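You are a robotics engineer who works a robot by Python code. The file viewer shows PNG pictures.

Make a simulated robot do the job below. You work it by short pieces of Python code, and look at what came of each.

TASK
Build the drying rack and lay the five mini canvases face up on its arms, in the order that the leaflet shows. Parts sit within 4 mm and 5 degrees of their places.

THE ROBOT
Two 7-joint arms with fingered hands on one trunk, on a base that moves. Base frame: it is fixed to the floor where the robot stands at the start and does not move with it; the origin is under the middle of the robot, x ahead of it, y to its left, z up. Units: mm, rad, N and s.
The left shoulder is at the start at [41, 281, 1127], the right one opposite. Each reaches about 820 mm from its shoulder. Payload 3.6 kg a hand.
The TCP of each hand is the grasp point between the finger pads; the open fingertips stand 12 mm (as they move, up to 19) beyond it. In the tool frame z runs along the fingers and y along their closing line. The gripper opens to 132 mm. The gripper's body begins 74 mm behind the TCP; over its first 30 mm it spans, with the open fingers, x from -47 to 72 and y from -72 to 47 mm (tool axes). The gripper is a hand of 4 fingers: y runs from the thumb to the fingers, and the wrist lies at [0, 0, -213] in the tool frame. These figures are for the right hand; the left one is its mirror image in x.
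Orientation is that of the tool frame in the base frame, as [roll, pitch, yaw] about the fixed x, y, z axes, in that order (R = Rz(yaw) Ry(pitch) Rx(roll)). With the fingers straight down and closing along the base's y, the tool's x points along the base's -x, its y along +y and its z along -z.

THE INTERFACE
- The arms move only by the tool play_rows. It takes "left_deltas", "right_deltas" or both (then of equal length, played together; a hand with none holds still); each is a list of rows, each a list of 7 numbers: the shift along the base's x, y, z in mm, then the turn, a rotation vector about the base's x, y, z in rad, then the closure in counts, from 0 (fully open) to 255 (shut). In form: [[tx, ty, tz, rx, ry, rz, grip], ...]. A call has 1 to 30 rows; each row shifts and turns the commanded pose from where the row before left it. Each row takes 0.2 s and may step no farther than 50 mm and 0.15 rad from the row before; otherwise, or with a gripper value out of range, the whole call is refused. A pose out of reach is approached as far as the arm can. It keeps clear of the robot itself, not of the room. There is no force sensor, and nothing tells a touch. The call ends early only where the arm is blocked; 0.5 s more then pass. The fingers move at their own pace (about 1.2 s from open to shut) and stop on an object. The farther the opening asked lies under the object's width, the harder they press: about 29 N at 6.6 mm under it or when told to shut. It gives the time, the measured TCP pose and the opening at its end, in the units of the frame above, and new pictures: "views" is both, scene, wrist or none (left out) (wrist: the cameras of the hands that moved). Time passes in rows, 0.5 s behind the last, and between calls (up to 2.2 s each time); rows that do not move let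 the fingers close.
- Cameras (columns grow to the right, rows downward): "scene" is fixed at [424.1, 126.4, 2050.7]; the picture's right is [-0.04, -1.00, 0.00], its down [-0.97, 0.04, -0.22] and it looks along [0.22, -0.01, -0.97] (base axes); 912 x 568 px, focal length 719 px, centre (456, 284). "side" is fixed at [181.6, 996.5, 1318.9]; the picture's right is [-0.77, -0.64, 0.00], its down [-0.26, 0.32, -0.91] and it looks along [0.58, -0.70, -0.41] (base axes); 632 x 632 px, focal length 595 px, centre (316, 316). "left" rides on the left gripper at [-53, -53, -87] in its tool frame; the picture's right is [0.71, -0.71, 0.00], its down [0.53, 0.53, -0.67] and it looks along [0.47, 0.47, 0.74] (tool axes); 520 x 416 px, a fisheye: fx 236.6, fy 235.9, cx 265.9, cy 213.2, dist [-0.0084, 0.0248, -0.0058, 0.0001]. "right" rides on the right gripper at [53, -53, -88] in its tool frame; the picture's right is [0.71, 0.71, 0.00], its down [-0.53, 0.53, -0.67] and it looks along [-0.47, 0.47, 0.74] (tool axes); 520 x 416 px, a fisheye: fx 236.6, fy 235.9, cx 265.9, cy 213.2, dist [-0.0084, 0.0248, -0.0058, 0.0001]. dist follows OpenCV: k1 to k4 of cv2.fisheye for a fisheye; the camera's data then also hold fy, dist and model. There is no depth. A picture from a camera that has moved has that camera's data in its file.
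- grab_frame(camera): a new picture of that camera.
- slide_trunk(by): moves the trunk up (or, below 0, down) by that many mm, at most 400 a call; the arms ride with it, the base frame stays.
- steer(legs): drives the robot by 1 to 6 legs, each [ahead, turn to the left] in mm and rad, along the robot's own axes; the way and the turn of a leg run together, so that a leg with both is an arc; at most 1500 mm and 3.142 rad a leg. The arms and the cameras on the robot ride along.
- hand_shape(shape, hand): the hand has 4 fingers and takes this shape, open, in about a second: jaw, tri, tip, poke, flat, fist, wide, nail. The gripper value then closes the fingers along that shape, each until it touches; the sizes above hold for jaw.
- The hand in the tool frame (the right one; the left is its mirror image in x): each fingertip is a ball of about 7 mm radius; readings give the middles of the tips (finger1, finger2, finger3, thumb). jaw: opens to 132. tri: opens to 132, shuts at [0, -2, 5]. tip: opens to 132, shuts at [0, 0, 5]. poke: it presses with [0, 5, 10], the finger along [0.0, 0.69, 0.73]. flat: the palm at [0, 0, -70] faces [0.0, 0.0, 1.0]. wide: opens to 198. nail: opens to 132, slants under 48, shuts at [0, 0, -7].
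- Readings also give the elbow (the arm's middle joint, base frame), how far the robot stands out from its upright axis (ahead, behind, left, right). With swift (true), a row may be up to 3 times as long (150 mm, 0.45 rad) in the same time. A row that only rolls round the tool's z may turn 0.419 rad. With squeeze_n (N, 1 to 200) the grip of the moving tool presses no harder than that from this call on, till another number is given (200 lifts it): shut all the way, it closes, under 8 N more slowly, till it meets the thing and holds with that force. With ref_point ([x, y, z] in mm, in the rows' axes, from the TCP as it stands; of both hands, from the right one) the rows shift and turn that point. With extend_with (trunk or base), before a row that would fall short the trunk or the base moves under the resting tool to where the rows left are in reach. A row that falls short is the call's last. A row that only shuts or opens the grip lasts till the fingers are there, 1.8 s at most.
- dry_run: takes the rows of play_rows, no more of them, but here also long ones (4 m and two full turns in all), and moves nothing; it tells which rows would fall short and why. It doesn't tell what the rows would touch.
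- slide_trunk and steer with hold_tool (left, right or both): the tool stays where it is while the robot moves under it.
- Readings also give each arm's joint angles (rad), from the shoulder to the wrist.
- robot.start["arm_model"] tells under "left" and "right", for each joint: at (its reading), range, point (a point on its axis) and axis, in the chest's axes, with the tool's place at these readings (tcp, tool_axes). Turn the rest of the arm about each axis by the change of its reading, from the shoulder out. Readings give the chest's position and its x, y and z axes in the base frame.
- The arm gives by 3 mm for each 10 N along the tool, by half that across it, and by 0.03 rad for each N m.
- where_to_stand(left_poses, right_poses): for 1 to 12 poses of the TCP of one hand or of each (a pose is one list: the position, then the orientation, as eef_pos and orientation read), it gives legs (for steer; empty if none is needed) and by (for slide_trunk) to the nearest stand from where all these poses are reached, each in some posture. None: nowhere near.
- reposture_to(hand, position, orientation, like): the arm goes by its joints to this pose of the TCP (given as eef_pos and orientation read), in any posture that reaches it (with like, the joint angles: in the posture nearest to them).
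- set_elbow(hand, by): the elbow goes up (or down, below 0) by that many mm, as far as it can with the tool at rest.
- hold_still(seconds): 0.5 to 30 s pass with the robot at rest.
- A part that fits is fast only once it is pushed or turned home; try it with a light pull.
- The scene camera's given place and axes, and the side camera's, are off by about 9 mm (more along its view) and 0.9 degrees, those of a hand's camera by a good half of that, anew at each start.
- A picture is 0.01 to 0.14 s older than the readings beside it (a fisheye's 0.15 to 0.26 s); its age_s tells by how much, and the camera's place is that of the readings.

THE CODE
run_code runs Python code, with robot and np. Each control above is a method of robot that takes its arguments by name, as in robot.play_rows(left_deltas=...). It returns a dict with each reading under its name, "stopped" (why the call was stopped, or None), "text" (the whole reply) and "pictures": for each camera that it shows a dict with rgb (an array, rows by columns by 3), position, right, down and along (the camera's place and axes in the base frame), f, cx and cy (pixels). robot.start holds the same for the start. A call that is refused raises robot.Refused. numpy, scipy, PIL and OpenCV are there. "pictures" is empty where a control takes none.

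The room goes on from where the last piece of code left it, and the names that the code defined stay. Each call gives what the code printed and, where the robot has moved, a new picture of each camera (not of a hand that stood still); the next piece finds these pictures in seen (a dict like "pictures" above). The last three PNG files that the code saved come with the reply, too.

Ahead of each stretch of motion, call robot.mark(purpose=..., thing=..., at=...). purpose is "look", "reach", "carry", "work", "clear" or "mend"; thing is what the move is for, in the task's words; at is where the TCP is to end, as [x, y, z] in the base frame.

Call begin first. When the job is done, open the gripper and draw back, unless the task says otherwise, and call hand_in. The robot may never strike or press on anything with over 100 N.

Request:
begin()

```text
The code runs in /workdir/runs/start0.
clock: 0.0
left_eef_pos: [326.0, 414.8, 1061.8]
left_orientation: [3.141, -0.001, -3.141]
left_gripper_width: 132.0
left_shape: jaw
left_fingertips: [[-72.7, 0.0, 5.2], [0.2, 72.4, 4.7], [73.5, 0.5, 5.1], [0.1, -73.0, 4.4]]
left_joint angles: [0.691, 1.646, -0.171, 2.11, -1.223, 1.887, -0.801]
left_elbow: [108.2, 580.5, 1174.1]
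right_eef_pos: [289.9, 23.2, 1130.7]
right_orientation: [-3.141, -0.001, -3.141]
right_gripper_width: 131.9
right_shape: jaw
right_fingertips: [[71.7, 0.4, 4.5], [0.1, 71.9, 5.0], [-72.3, -0.2, 4.0], [-0.2, -73.3, 6.1]]
right_joint angles: [1.876, 0.368, -0.885, 1.744, 1.927, -1.894, 0.311]
right_elbow: [346.0, -242.1, 1242.7]
trunk travel left (down, up): [-400.0, 276.0]
robot x, y, heading: [-1.5, -0.8, 0.001]
stands out: [413.0, 250.0, 650.0, 342.0]
chest position: [8.7, -0.4, 1122.9]
chest axes: [[0.9992, 0.0, -0.0387], [0.0, 1.0, -0.0001], [0.0387, 0.0001, 0.9992]]
at 0 s; pictures: scene, right, left, side
```

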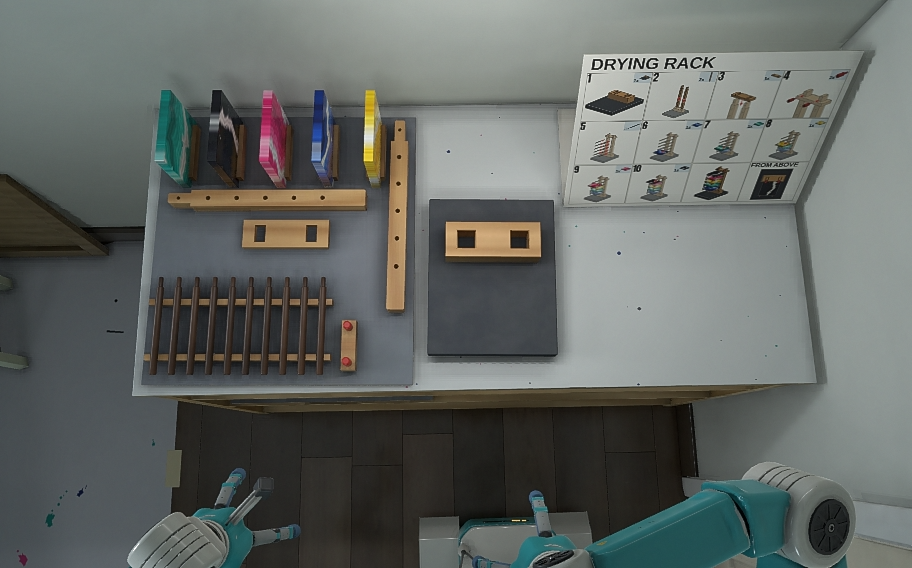

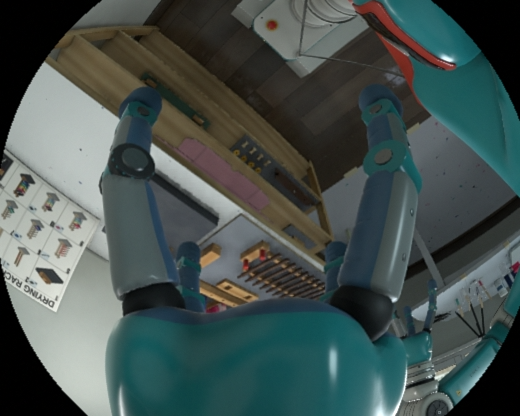

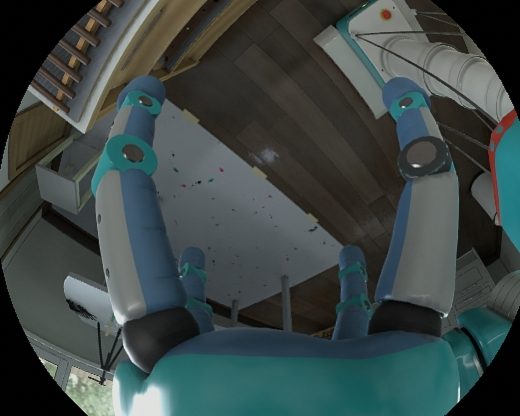

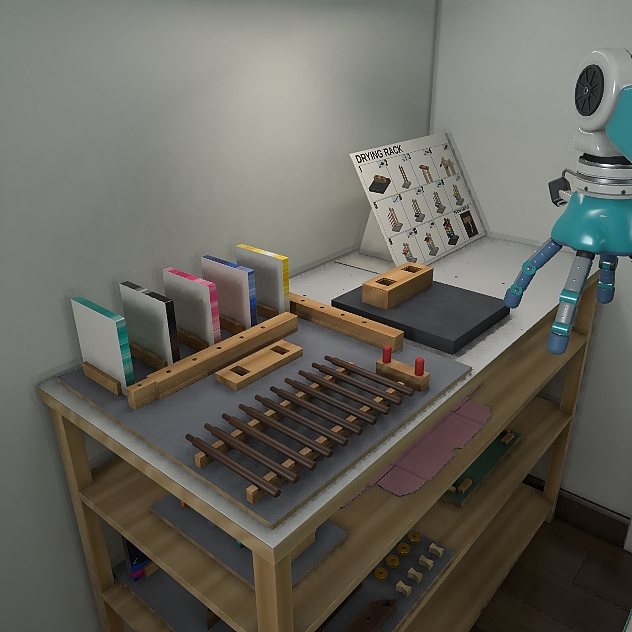

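```python
from PIL import Image
import cv2, json
S=robot.start
print(S.keys())
P=S['pictures']
for k,v in P.items():
    print(k,{a:(b if a!='rgb' else b.shape) for a,b in v.items()})
def crop(img,box,s,name):
    x0,y0,x1,y1=box
    im=Image.fromarray(img[y0:y1,x0:x1]).resize(((x1-x0)*s,(y1-y0)*s),Image.LANCZOS)
    im.save(name)
crop(P['scene']['rgb'],(555,40,875,215),5,'leaf.png')
crop(P['scene']['rgb'],(130,80,430,400),4,'parts.png')
crop(P['side']['rgb'],(40,120,520,540),3,'side.png')
print(json.dumps(S['arm_model'],default=str))
```

```text
dict_keys(['stopped', 'text', 'clock', 'left_eef_pos', 'left_orientation', 'left_gripper_width', 'left_shape', 'left_fingertips', 'left_joint angles', 'left_elbow', 'right_eef_pos', 'right_orientation', 'right_gripper_width', 'right_shape', 'right_fingertips', 'right_joint angles', 'right_elbow', 'trunk travel left (down, up)', 'robot x, y, heading', 'stands out', 'chest position', 'chest axes', 'pictures', 'arm_model'])
scene {'position': array([ 424.1,  126.4, 2050.7]), 'right': array([-0.0409, -0.9992,  0.    ]), 'down': array([-0.974 ,  0.0399, -0.2232]), 'along': array([ 0.223 , -0.0091, -0.9748]), 'f': 719.1, 'cx': 456.0, 'cy': 284.0, 'age_s': 0.014, 'rgb': (568, 912, 3)}
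right {'position': array([ 235.5,  -27.8, 1217.9]), 'right': array([-0.7072,  0.707 ,  0.0009]), 'down': array([0.5262, 0.5254, 0.6686]), 'along': array([ 0.4722,  0.4734, -0.7436]), 'f': 236.6, 'cx': 265.9, 'cy': 213.2, 'fy': 235.9, 'dist': array([-0.0084,  0.0248, -0.0058,  0.0001]), 'model': 'fisheye', 'age_s': 0.206, 'rgb': (416, 520, 3)}
left {'position': array([ 381.6,  360.8, 1149. ]), 'right': array([-7.064e-01, -7.079e-01, -3.000e-04]), 'down': array([-0.5268,  0.5253,  0.6682]), 'along': array([-0.4728,  0.4722, -0.744 ]), 'f': 236.6, 'cx': 265.9, 'cy': 213.2, 'fy': 235.9, 'dist': array([-0.0084,  0.0248, -0.0058,  0.0001]), 'model': 'fisheye', 'age_s': 0.228, 'rgb': (416, 520, 3)}
side {'position': array([ 181.6,  996.5, 1318.9]), 'right': array([-0.7717, -0.636 ,  0.    ]), 'down': array([-0.2612,  0.3169, -0.9118]), 'along': array([ 0.5799, -0.7036, -0.4107]), 'f': 594.6, 'cx': 316.0, 'cy': 316.0, 'age_s': 0.019, 'rgb': (632, 632, 3)}
{"left": {"at": [0.69098, 1.64585, -0.17174, 2.10923, -1.22348, 1.8867, -0.80076], "range": [[-1.15192, 2.96706], [-0.40143, 2.56563], [-2.56563, 2.56563], [0.03491, 2.51327], [-2.86234, 2.86234], [-2.00713, 2.00713], [-3.00197, 3.00197]], "point": [[19.1, 214.5, 1.5], [31.9, 281.2, 5.9], [45.2, 373.1, 17.5], [101.5, 582.2, 58.2], [179.7, 543.1, 99.3], [310.9, 413.5, 165.3], [313.0, 413.5, 110.4]], "axis": [[0.0002, -0.9553, -0.2956], [0.7702, -0.1884, 0.6093], [-0.1421, -0.9821, -0.124], [0.481, 0.041, -0.8758], [-0.6699, 0.6616, -0.3369], [0.6955, 0.718, 0.027], [-0.0388, -0.0001, 0.9992]], "slides": [false, false, false, false, false, false, false], "tcp": [319.1, 413.5, -47.4], "tool_axes": [[-0.9992, -0.0001, -0.0388], [-0.0001, 1.0, 0.0], [0.0388, 0.0001, -0.9992]]}, "right": {"at": [1.87693, 0.36792, -0.88453, 1.74341, 1.92667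, -1.89368, 0.31032], "range": [[-1.15192, 2.96706], [-0.40143, 2.56563], [-2.56563, 2.56563], [0.03491, 2.51327], [-2.86234, 2.86234], [-2.00713, 2.00713], [-3.00197, 3.00197]], "point": [[19.1, -214.7, 1.5], [38.3, -275.0, 26.5], [127.3, -272.7, 55.3], [330.9, -240.6, 133.2], [329.6, -152.1, 172.1], [270.4, 24.7, 232.0], [272.5, 24.7, 177.0]], "axis": [[-0.0002, -0.9554, 0.2955], [0.3021, -0.2817, -0.9107], [0.9511, 0.024, 0.308], [-0.2748, -0.3899, 0.8789], [-0.3025, 0.9027, 0.3059], [0.9512, 0.3062, 0.0369], [0.0388, 0.0002, -0.9993]], "slides": [false, false, false, false, false, false, false], "tcp": [278.6, 24.7, 19.2], "tool_axes": [[-0.9993, -0.0009, -0.0388], [-0.0009, 1.0, 0.0001], [0.0388, 0.0002, -0.9993]]}}
at 0 s; pictures: leaf.png, parts.png, side.png
```

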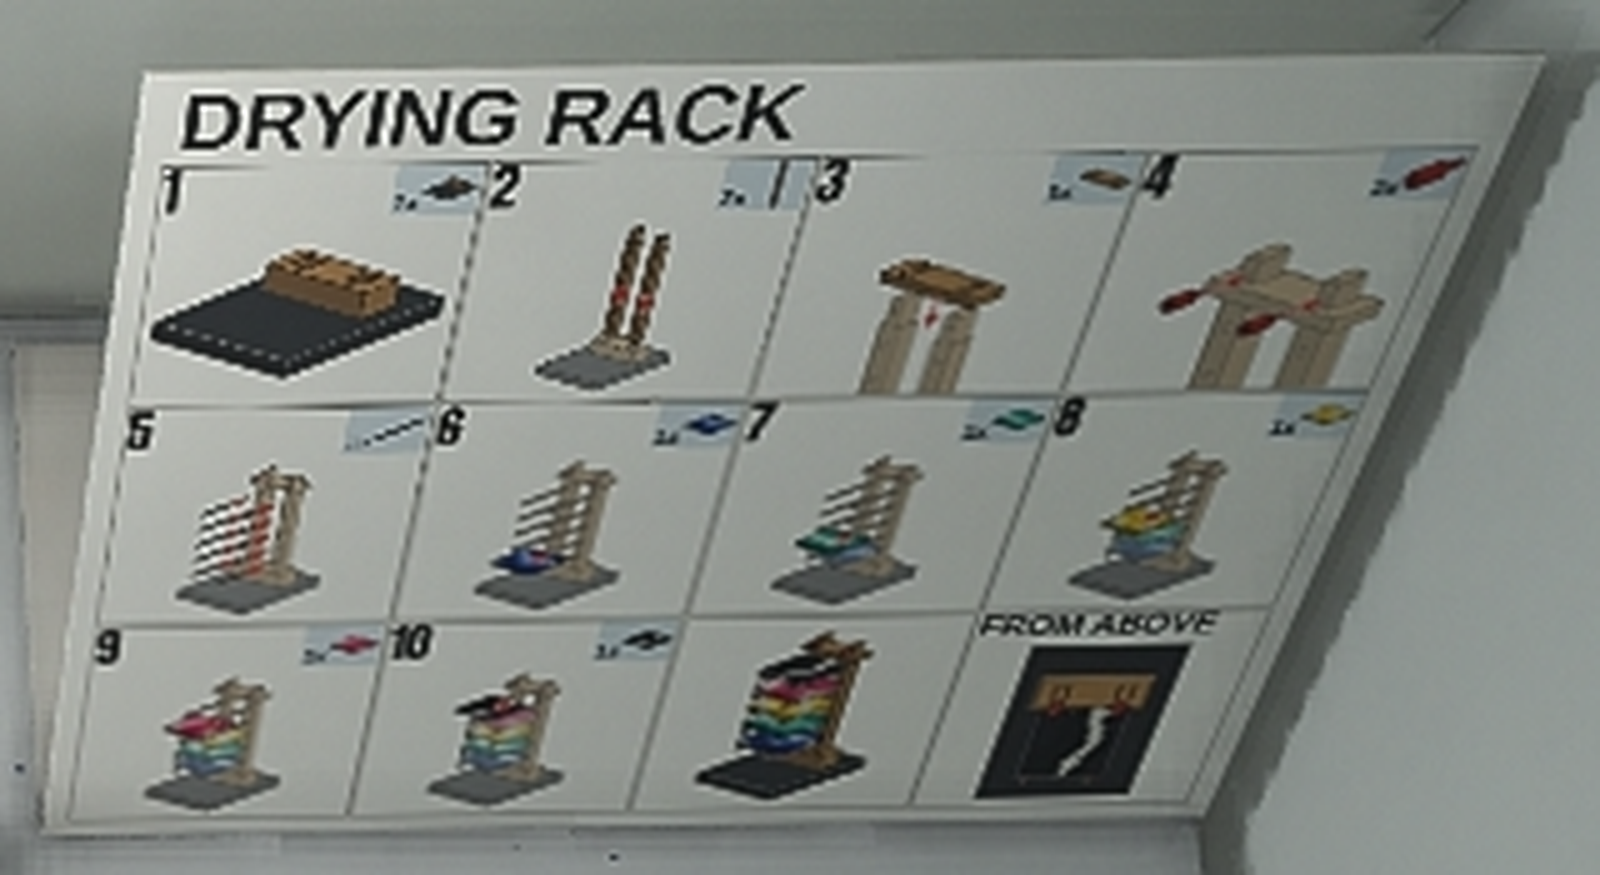

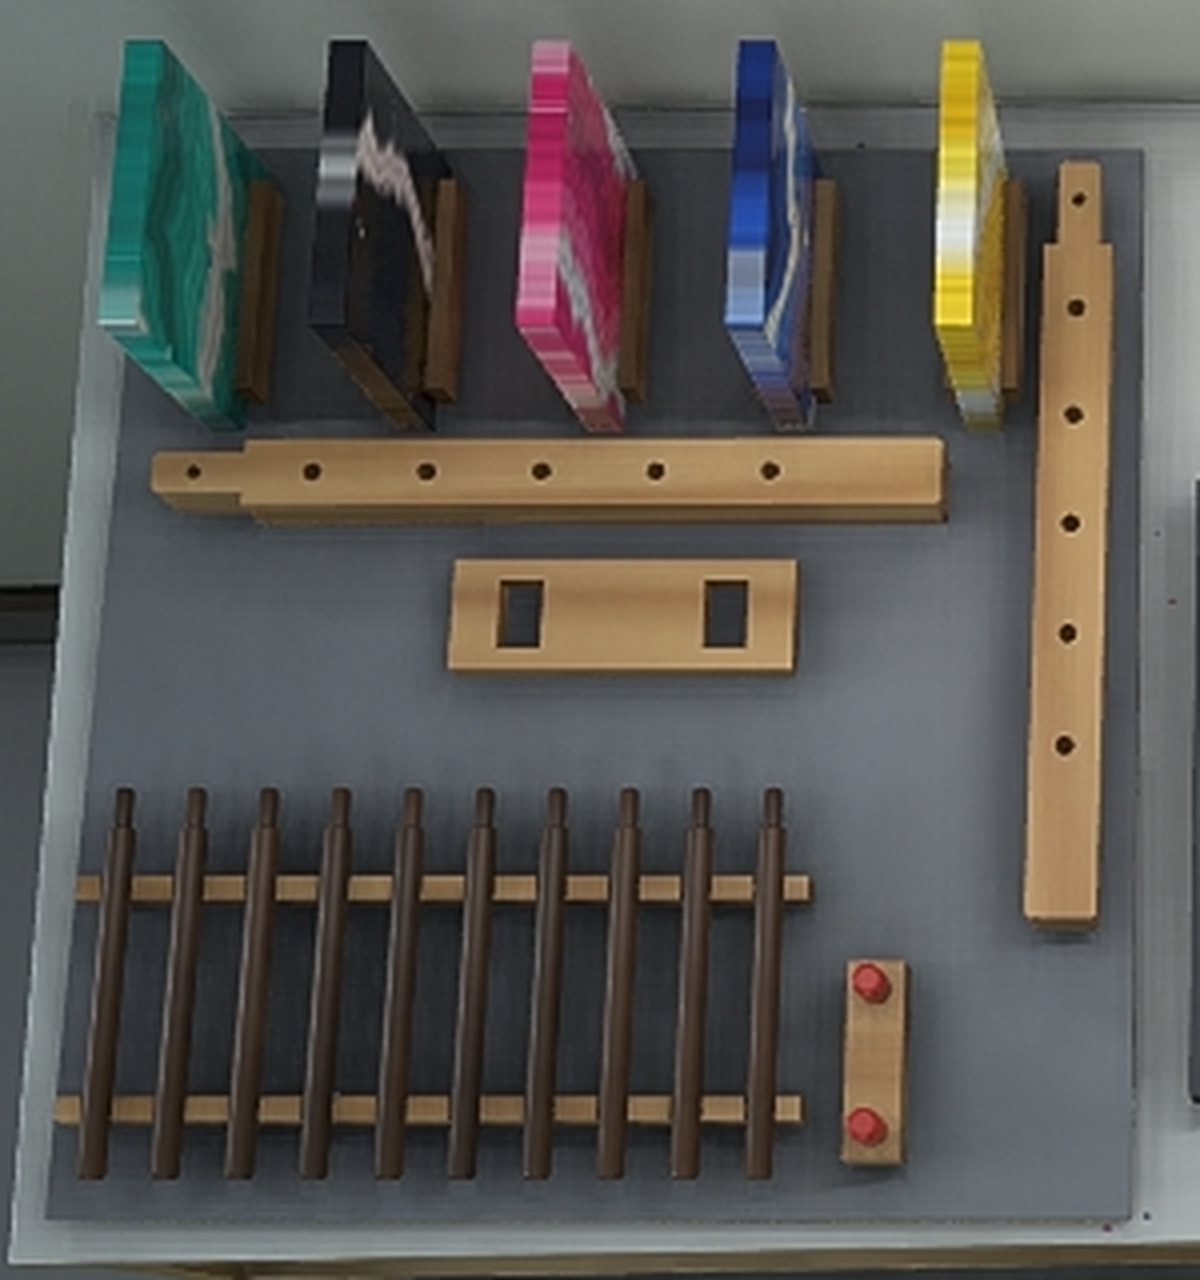

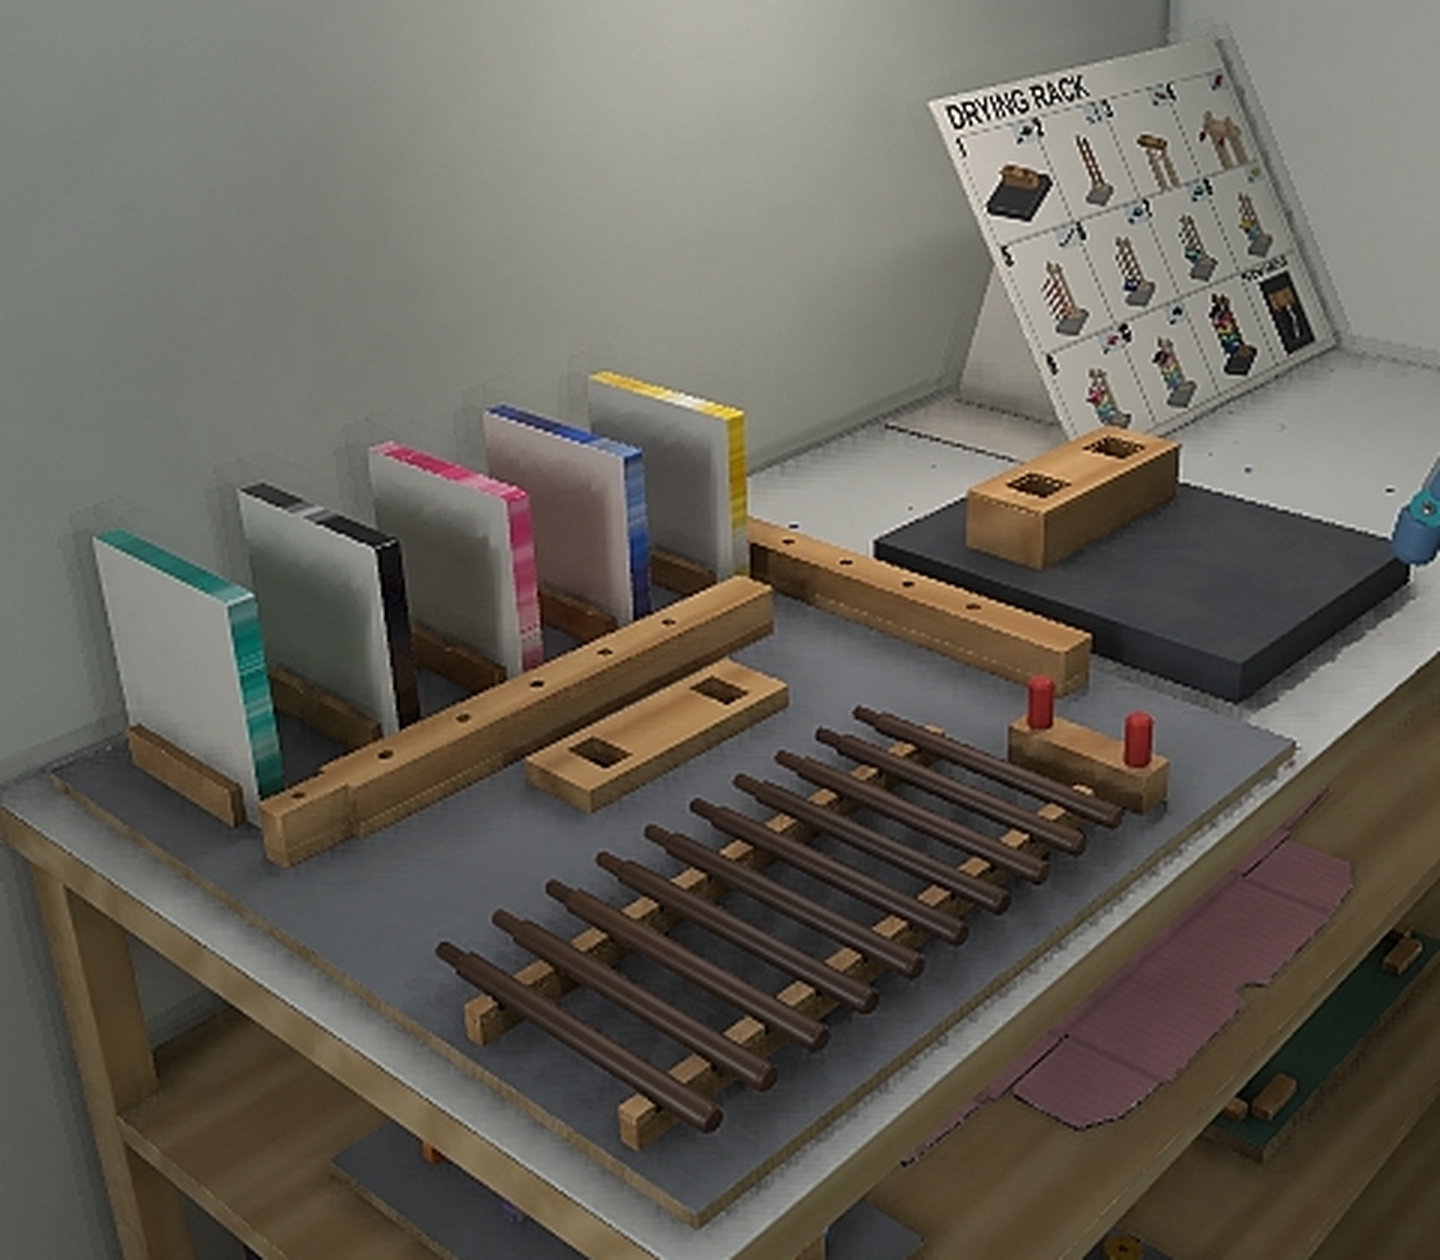

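```python
fr=[robot.grab_frame(camera='scene') for i in range(6)]
print(fr[0].keys())
ims=[f['pictures']['scene']['rgb'].astype(float) for f in fr]
print([np.abs(i-ims[0]).mean() for i in ims])
sc0=np.mean(ims,0).astype(np.uint8)
fr=[robot.grab_frame(camera='side') for i in range(6)]
ims=[f['pictures']['side']['rgb'].astype(float) for f in fr]
print([np.abs(i-ims[0]).mean() for i in ims])
sd0=np.mean(ims,0).astype(np.uint8)
src=np.float32([[555+143/5,40+72/5],[555+1543/5,40+55/5],[555+1203/5,40+818/5],[555+43/5,40+832/5]])-0.5
dst=np.float32([[0,0],[2000,0],[2000,1600],[0,1600]])
H=cv2.getPerspectiveTransform(src,dst)
w=cv2.warpPerspective(sc0,H,(2000,1600),flags=cv2.INTER_CUBIC)
Image.fromarray(w[200:1100]).save('l1.png')
Image.fromarray(w[1050:1600]).save('l2.png')
```

```text
dict_keys(['stopped', 'text', 'taken', 'pictures'])
[np.float64(0.0), np.float64(0.8205216312494852), np.float64(0.8223594123218845), np.float64(0.8207500669219998), np.float64(0.8210222592867145), np.float64(0.8228098488592372)]
[np.float64(0.0), np.float64(0.8079668055333012), np.float64(0.8065748010468408), np.float64(0.8077131068738984), np.float64(0.8082872669978102), np.float64(0.8078816829567911)]
at 0 s; pictures: l1.png, l2.png
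```

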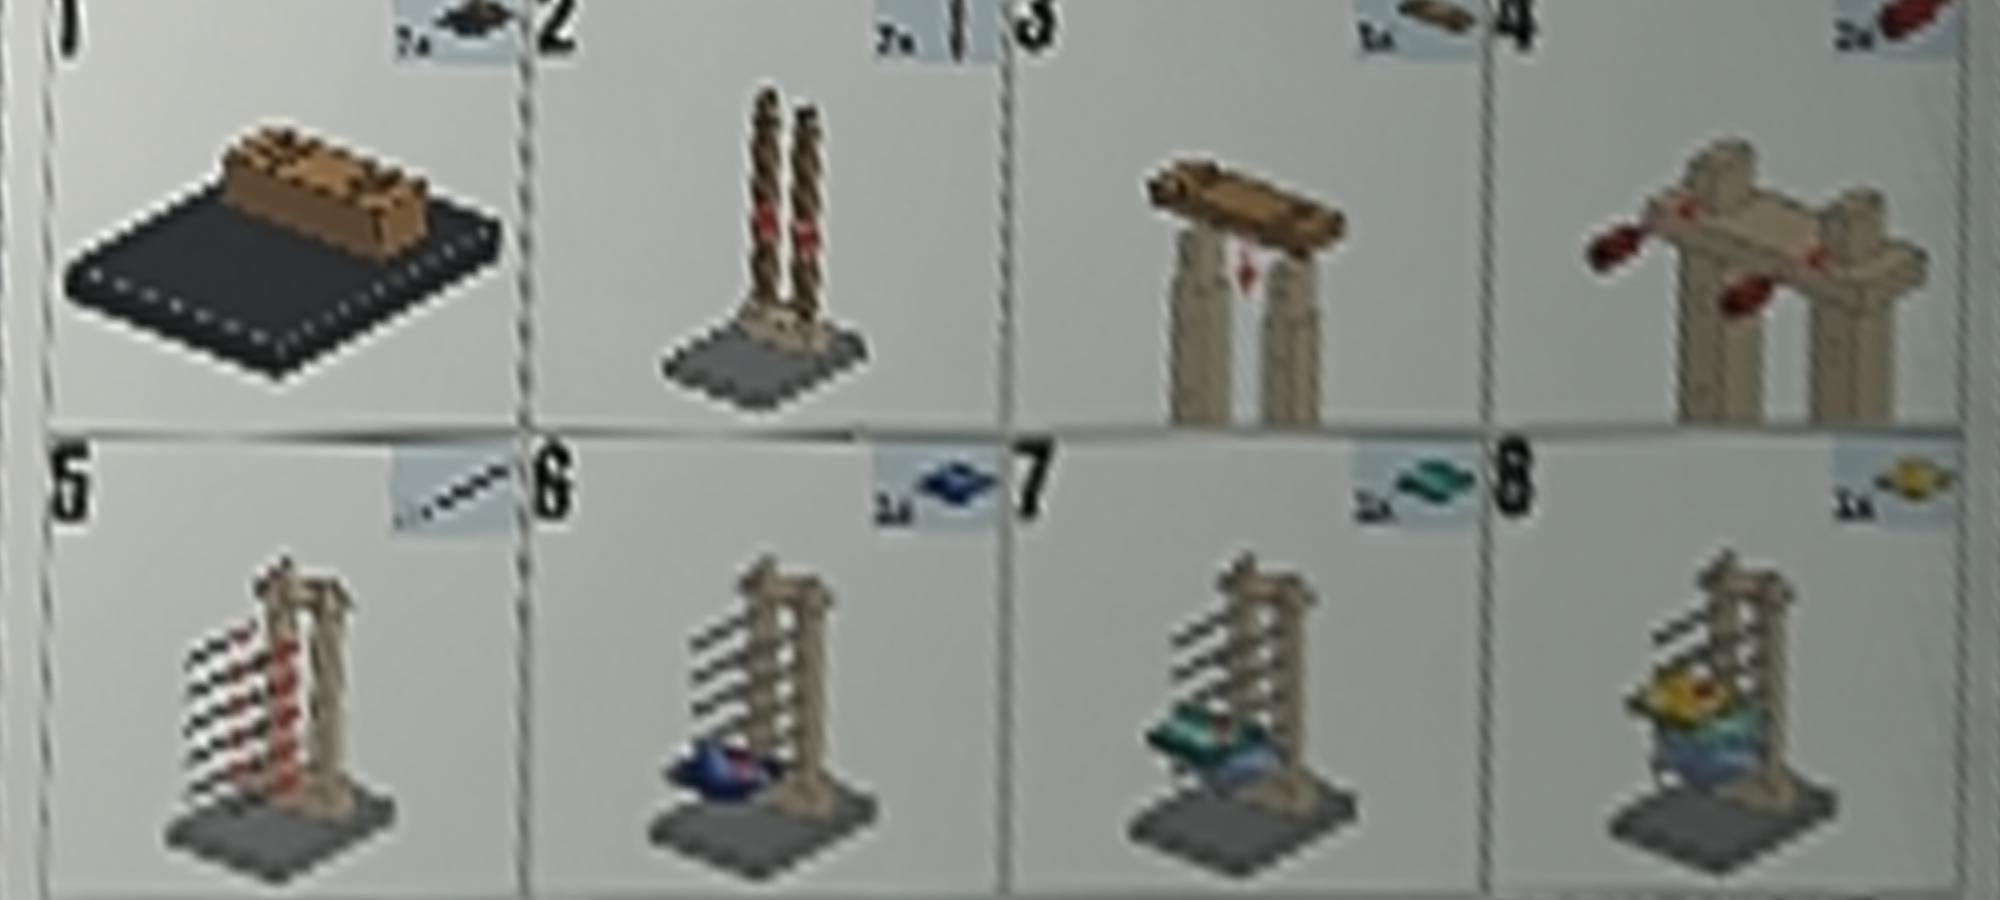

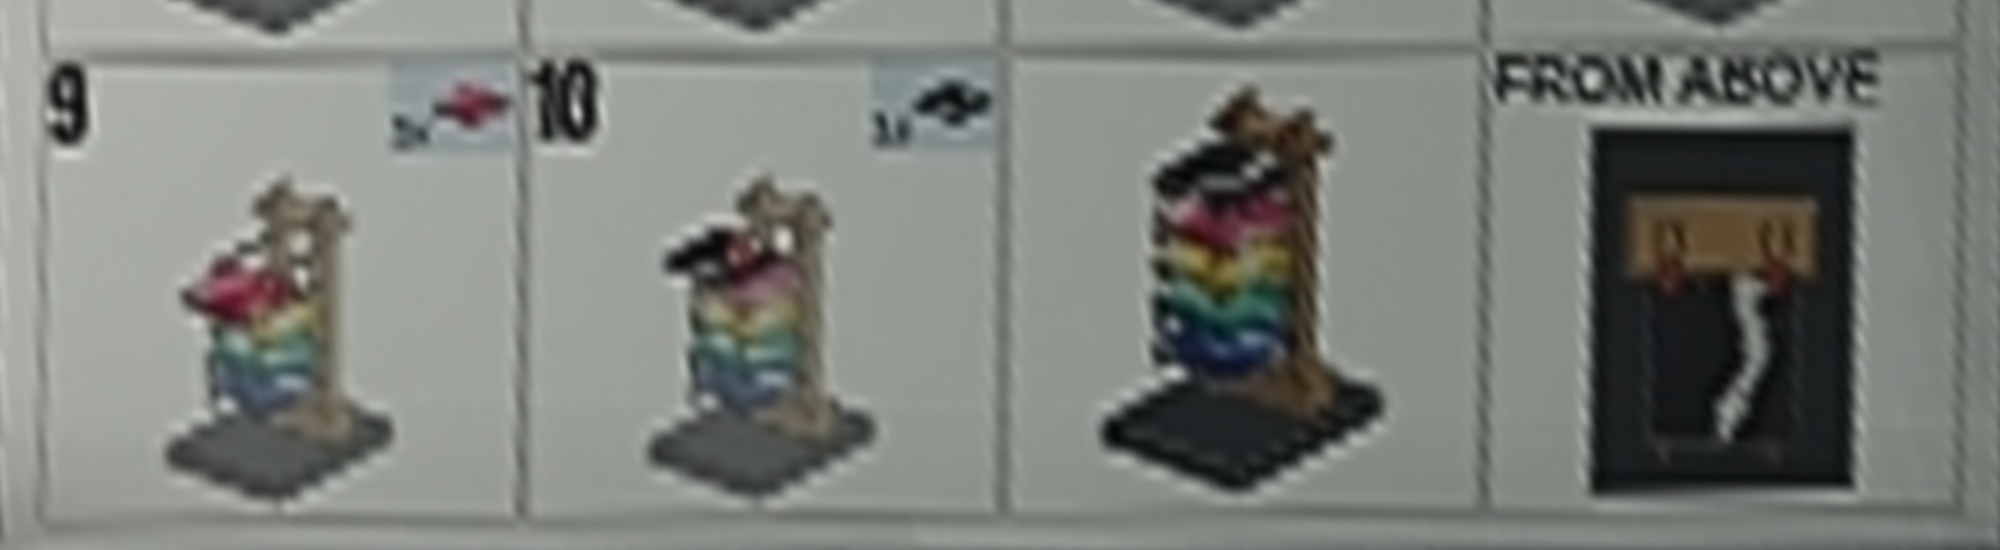

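```python
from PIL import ImageDraw
from scipy.spatial.transform import Rotation as Rot
from scipy.optimize import least_squares
np.set_printoptions(precision=2,suppress=True,linewidth=160)
def zoom(img,box,s,name,step=10,pts=None,lines=None,gain=1.0,gamma=1.0):
    x0,y0,x1,y1=[int(v) for v in box]
    x0=max(x0,0);y0=max(y0,0);x1=min(x1,img.shape[1]);y1=min(y1,img.shape[0])
    a=img[y0:y1,x0:x1].astype(float)/255
    a=np.clip(gain*a**gamma,0,1)
    a=cv2.resize((a*255).astype(np.uint8),None,fx=s,fy=s,interpolation=cv2.INTER_CUBIC)
    im=Image.fromarray(a); d=ImageDraw.Draw(im)
    f=lambda u,v:((u-x0+0.5)*s,(v-y0+0.5)*s)   # pixel centre = integer
    if step:
        for u in range((x0//step+1)*step,x1,step):
            X=f(u,0)[0]; d.line([X,0,X,8],fill=(255,255,0)); d.text((X-8,9),str(u),fill=(255,255,0))
        for v in range((y0//step+1)*step,y1,step):
            Y=f(0,v)[1]; d.line([0,Y,8,Y],fill=(255,255,0)); d.text((10,Y-5),str(v),fill=(255,255,0))
    if lines is not None:
        for L in lines:
            d.line([f(*p) for p in L],fill=(0,255,0),width=1)
    if pts is not None:
        for p in pts:
            X,Y=f(*p); d.line([X-5,Y,X+5,Y],fill=(255,0,255)); d.line([X,Y-5,X,Y+5],fill=(255,0,255))
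    if name: im.save(name)
    return im
def unz(box,s,X,Y): return np.array([box[0]+X/s-0.5,box[1]+Y/s-0.5])
zoom(sc0,(420,190,570,365),8,'a.png',gamma=0.8)
zoom(sd0,(320,250,520,370),8,'b.png',gamma=0.8)
```

```text
at 0 s; pictures: a.png, b.png
```

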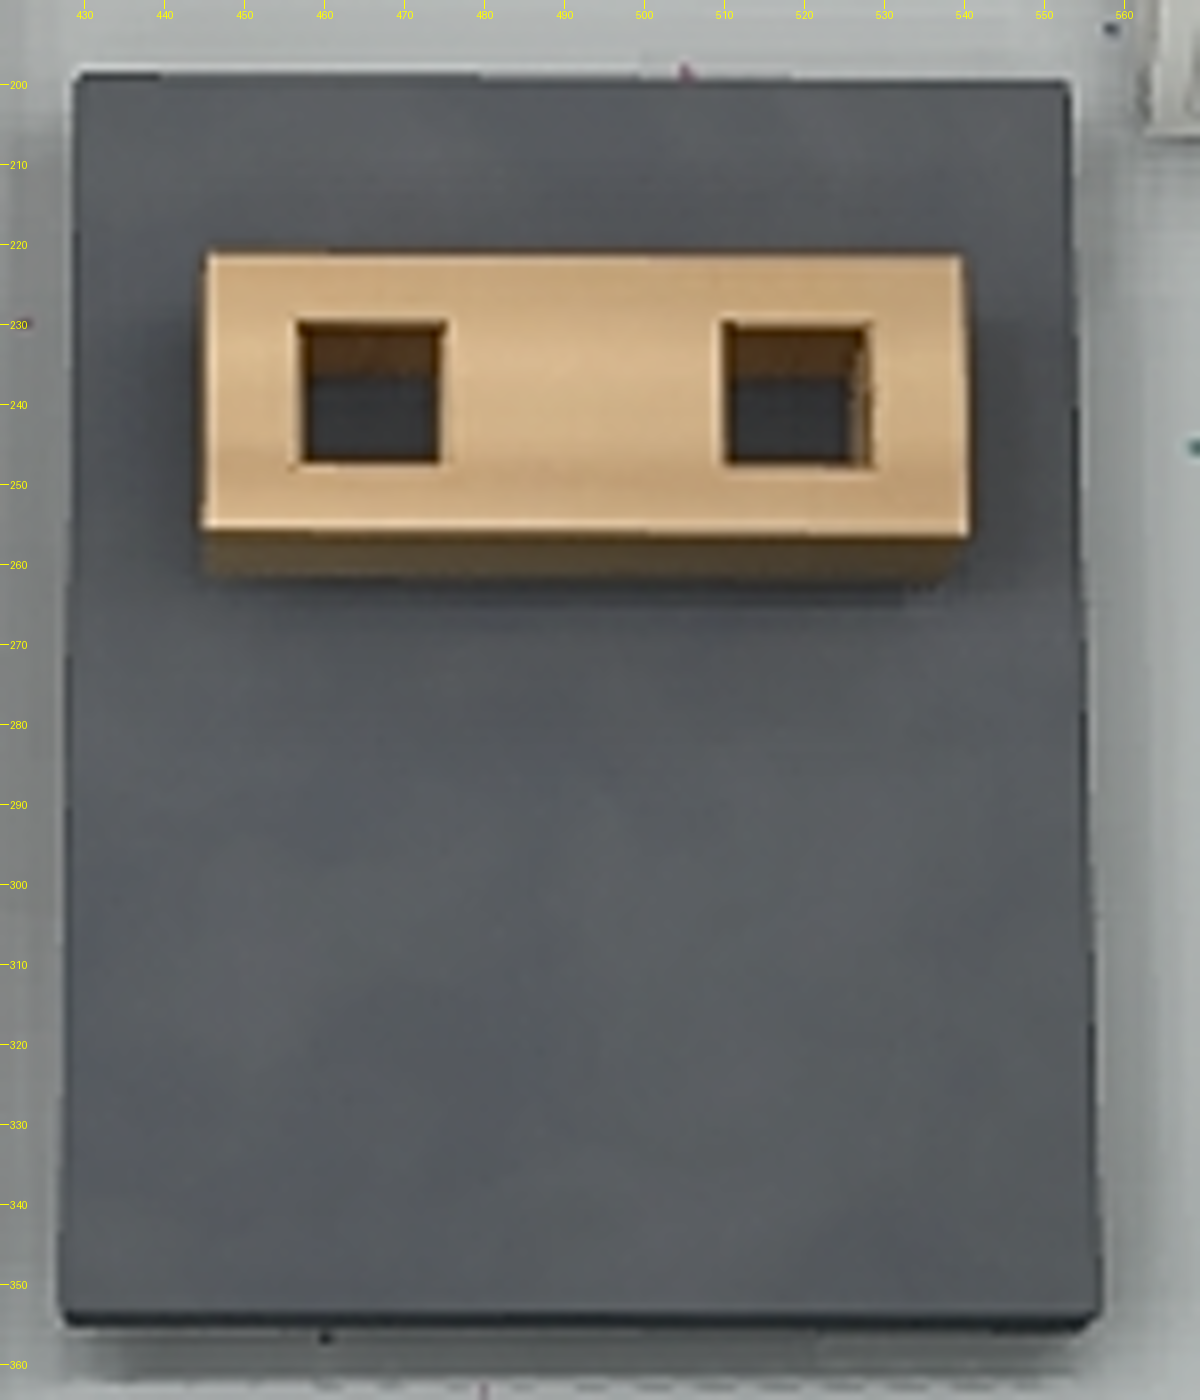

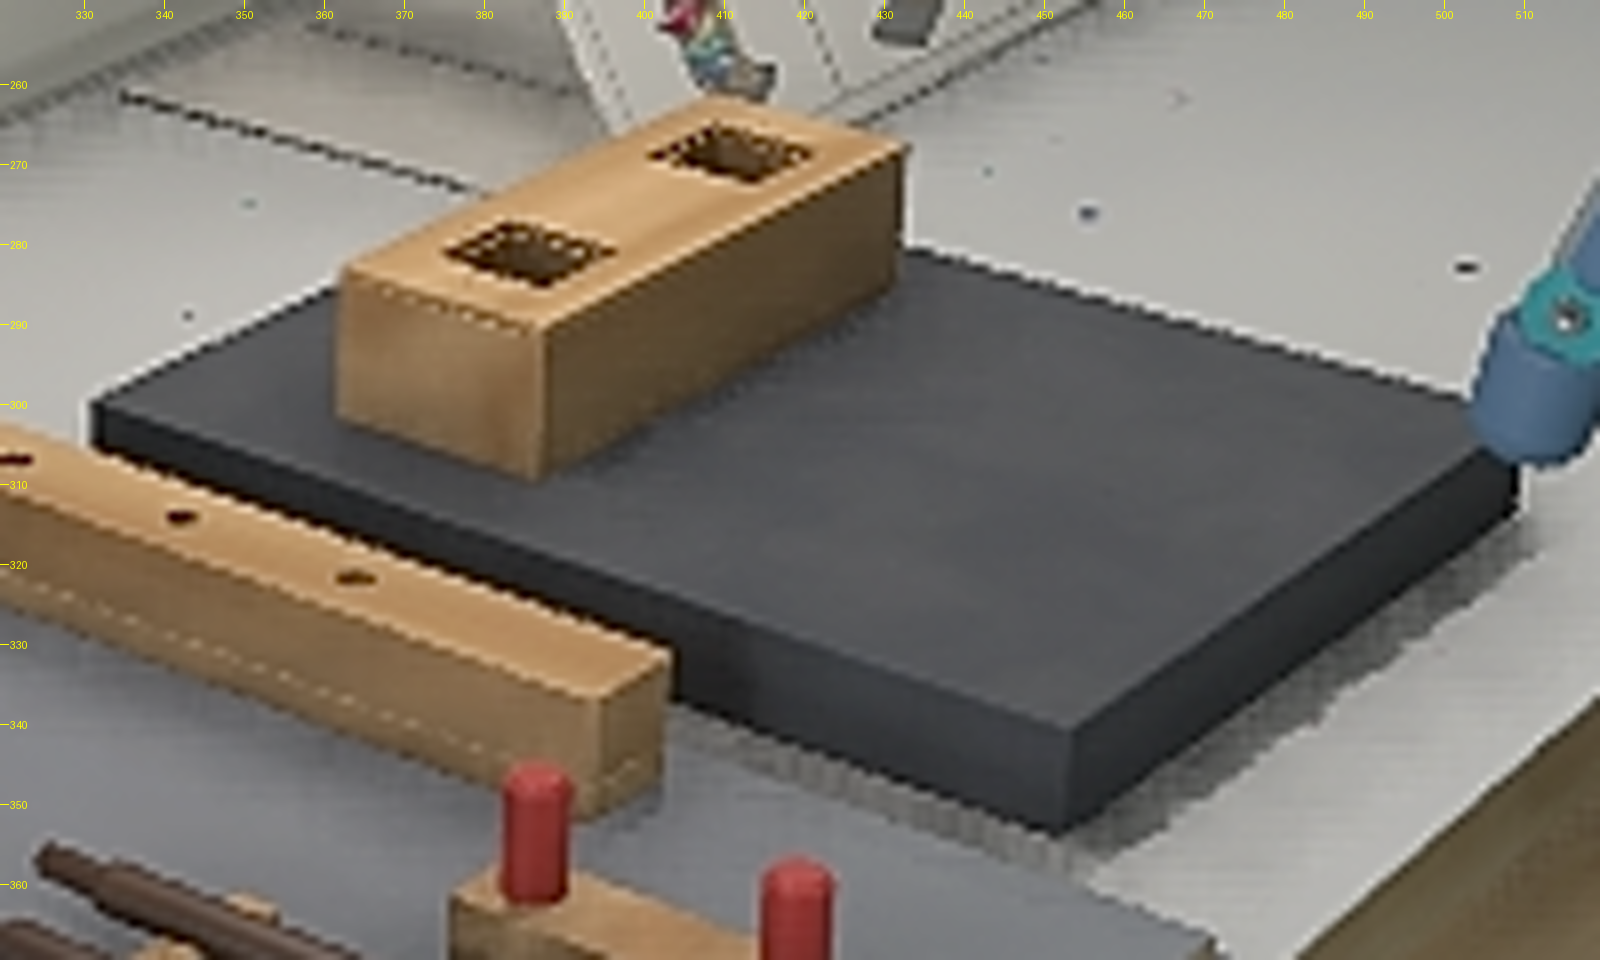

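```python
zoom(sc0,(140,80,420,260),6,'a.png',gamma=0.8)
zoom(sd0,(60,235,330,420),6,'b.png',gamma=0.8)
zoom(sc0,(130,255,425,400),6,'c.png',gamma=0.8)
```

```text
at 0 s; pictures: a.png, b.png, c.png
```

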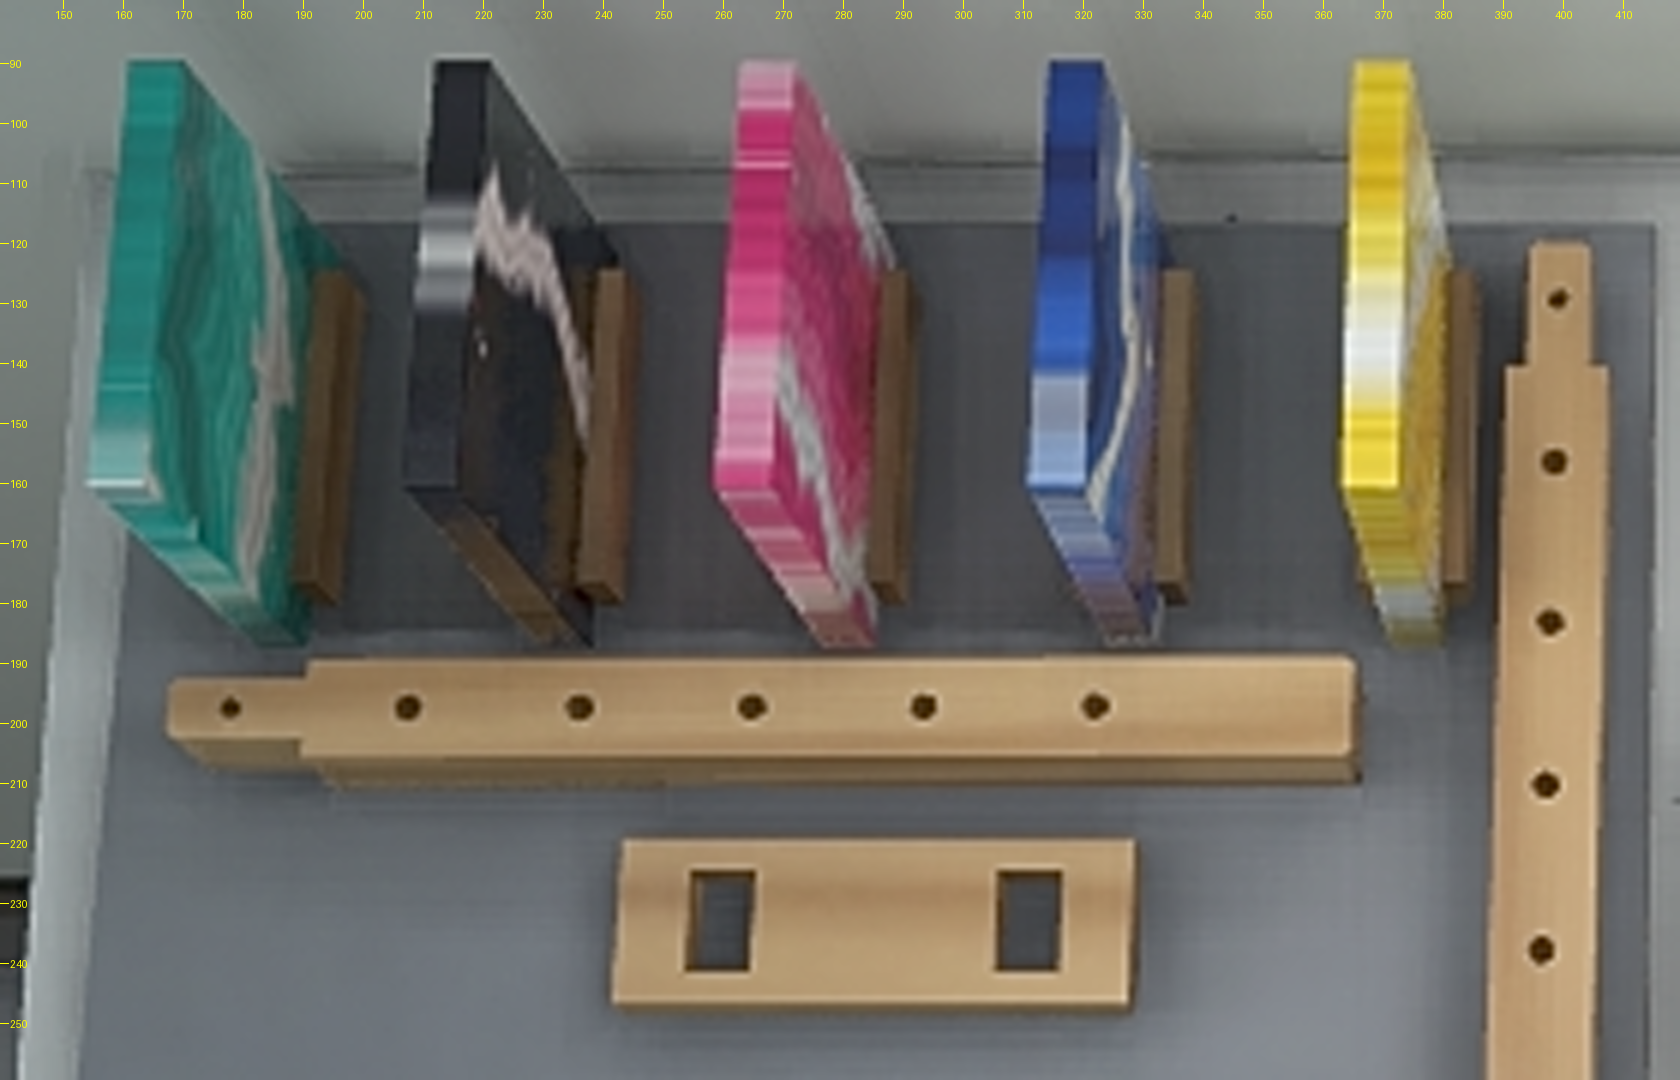

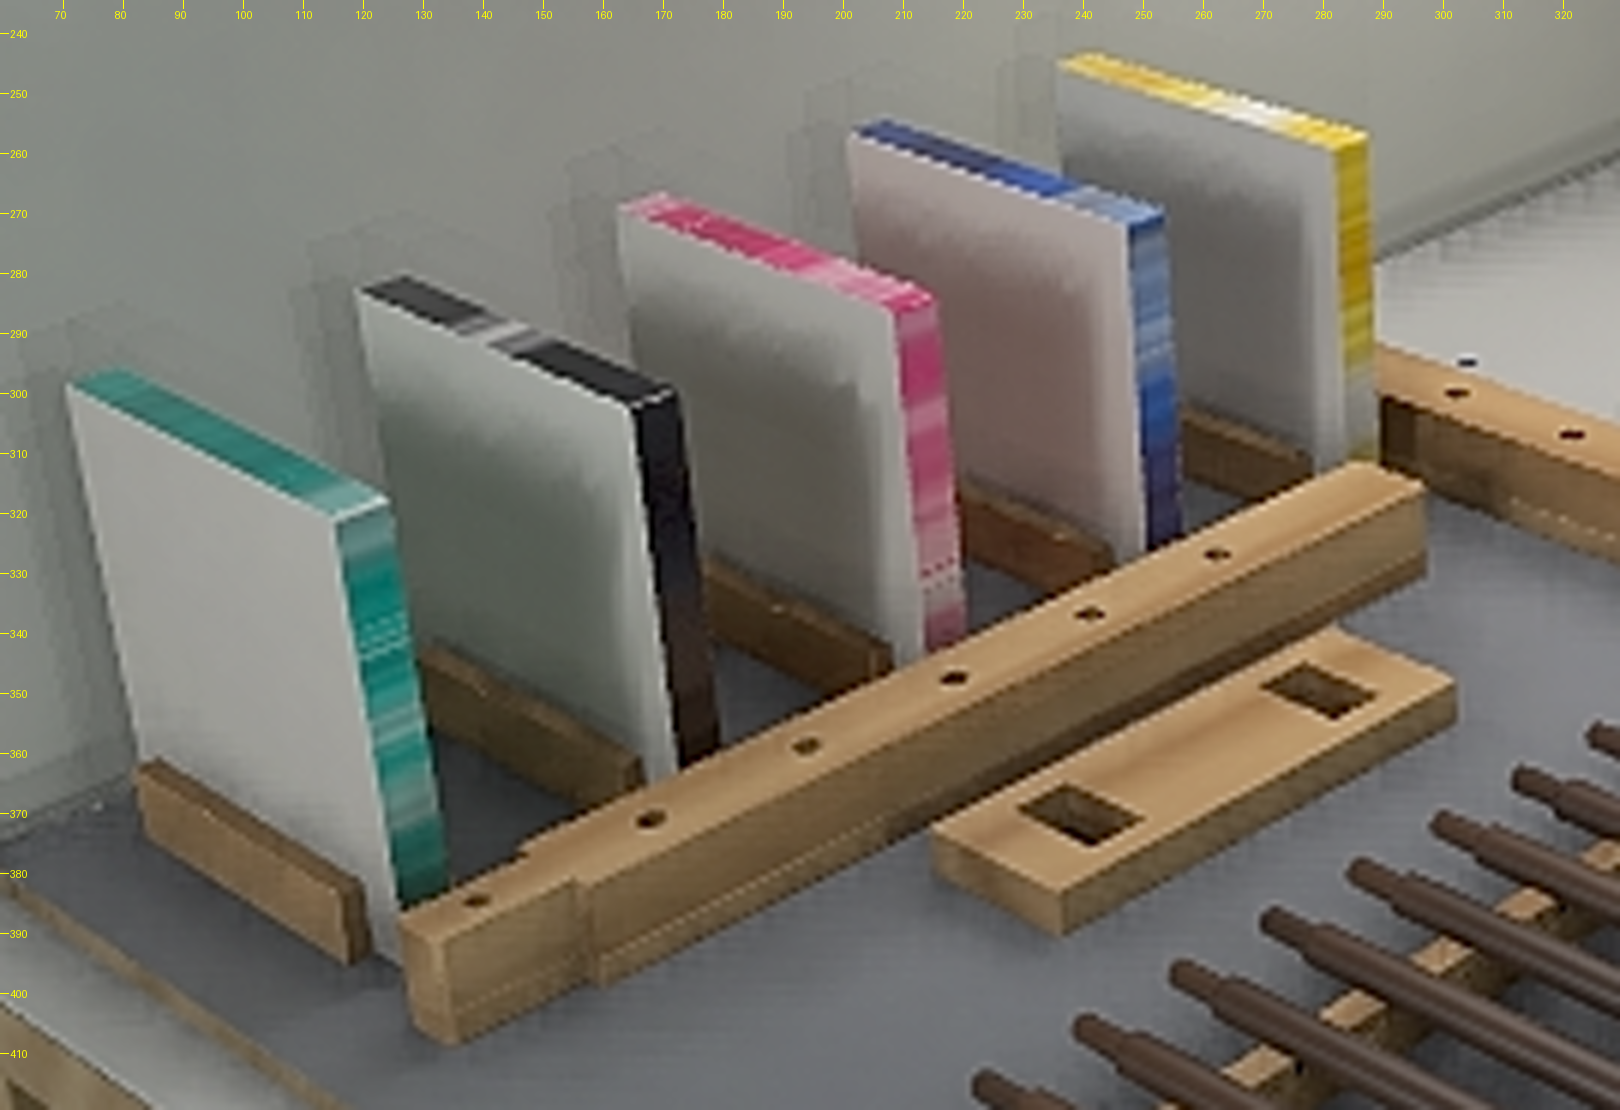

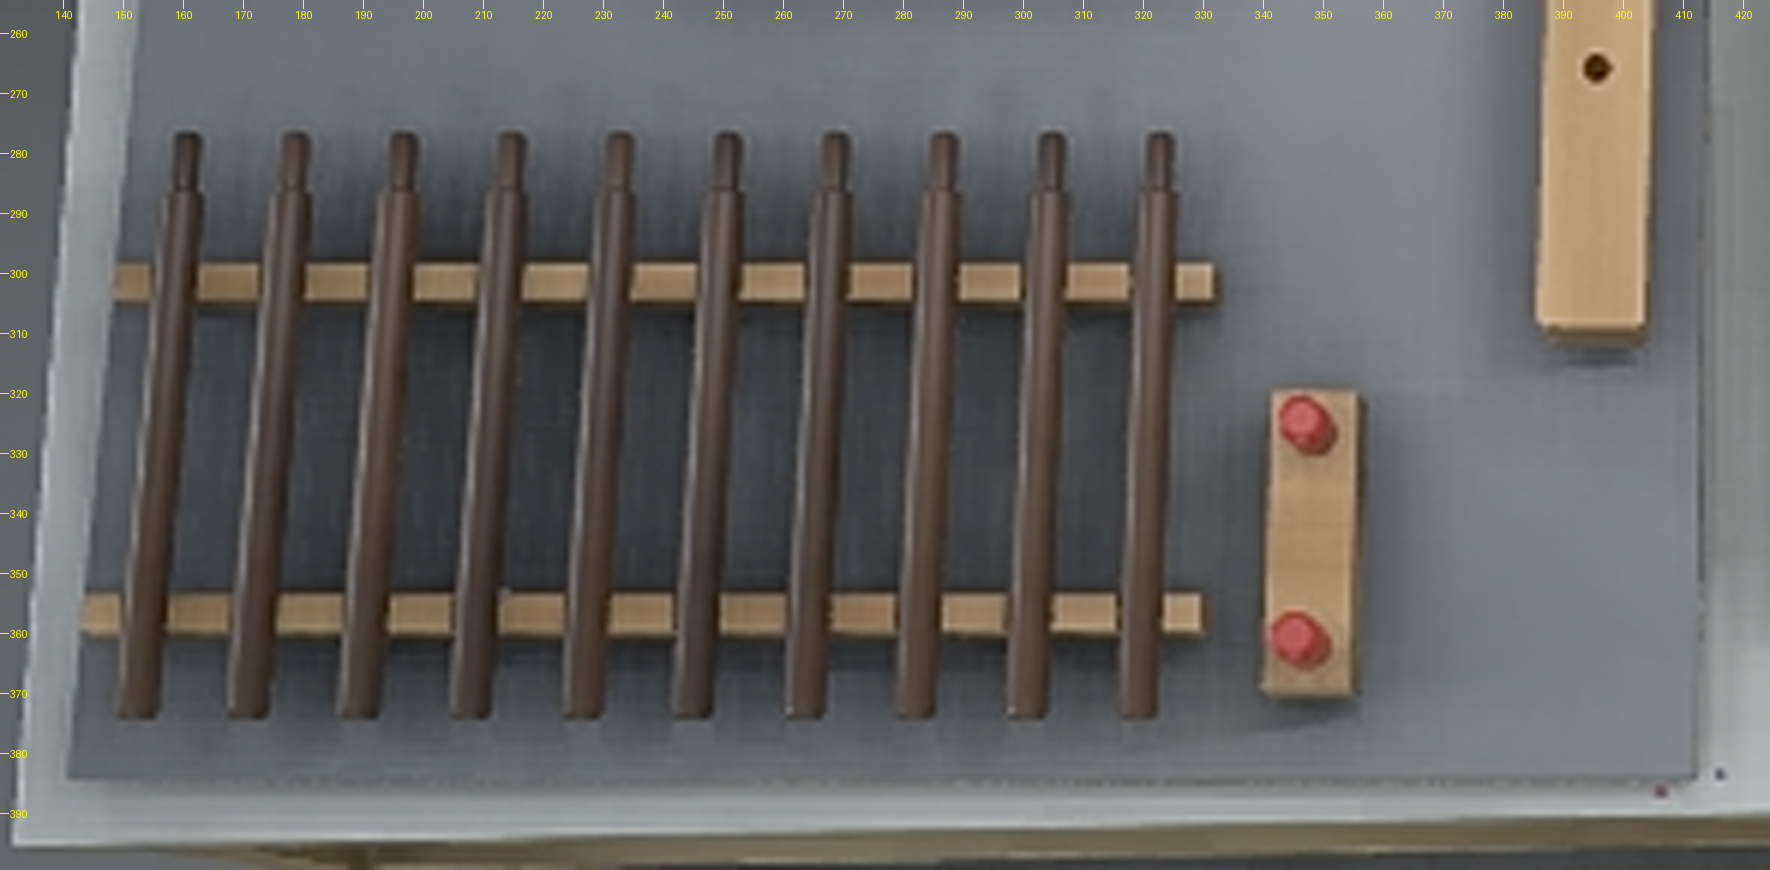

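```python
zoom(sd0,(175,330,480,540),6,'a.png',gamma=0.8)
zoom(sd0,(490,150,632,370),5,'b.png',gamma=0.8)
zoom(sc0,(190,450,600,568),4,'c.png',gamma=0.8)
```

```text
at 0 s; pictures: a.png, b.png, c.png
```

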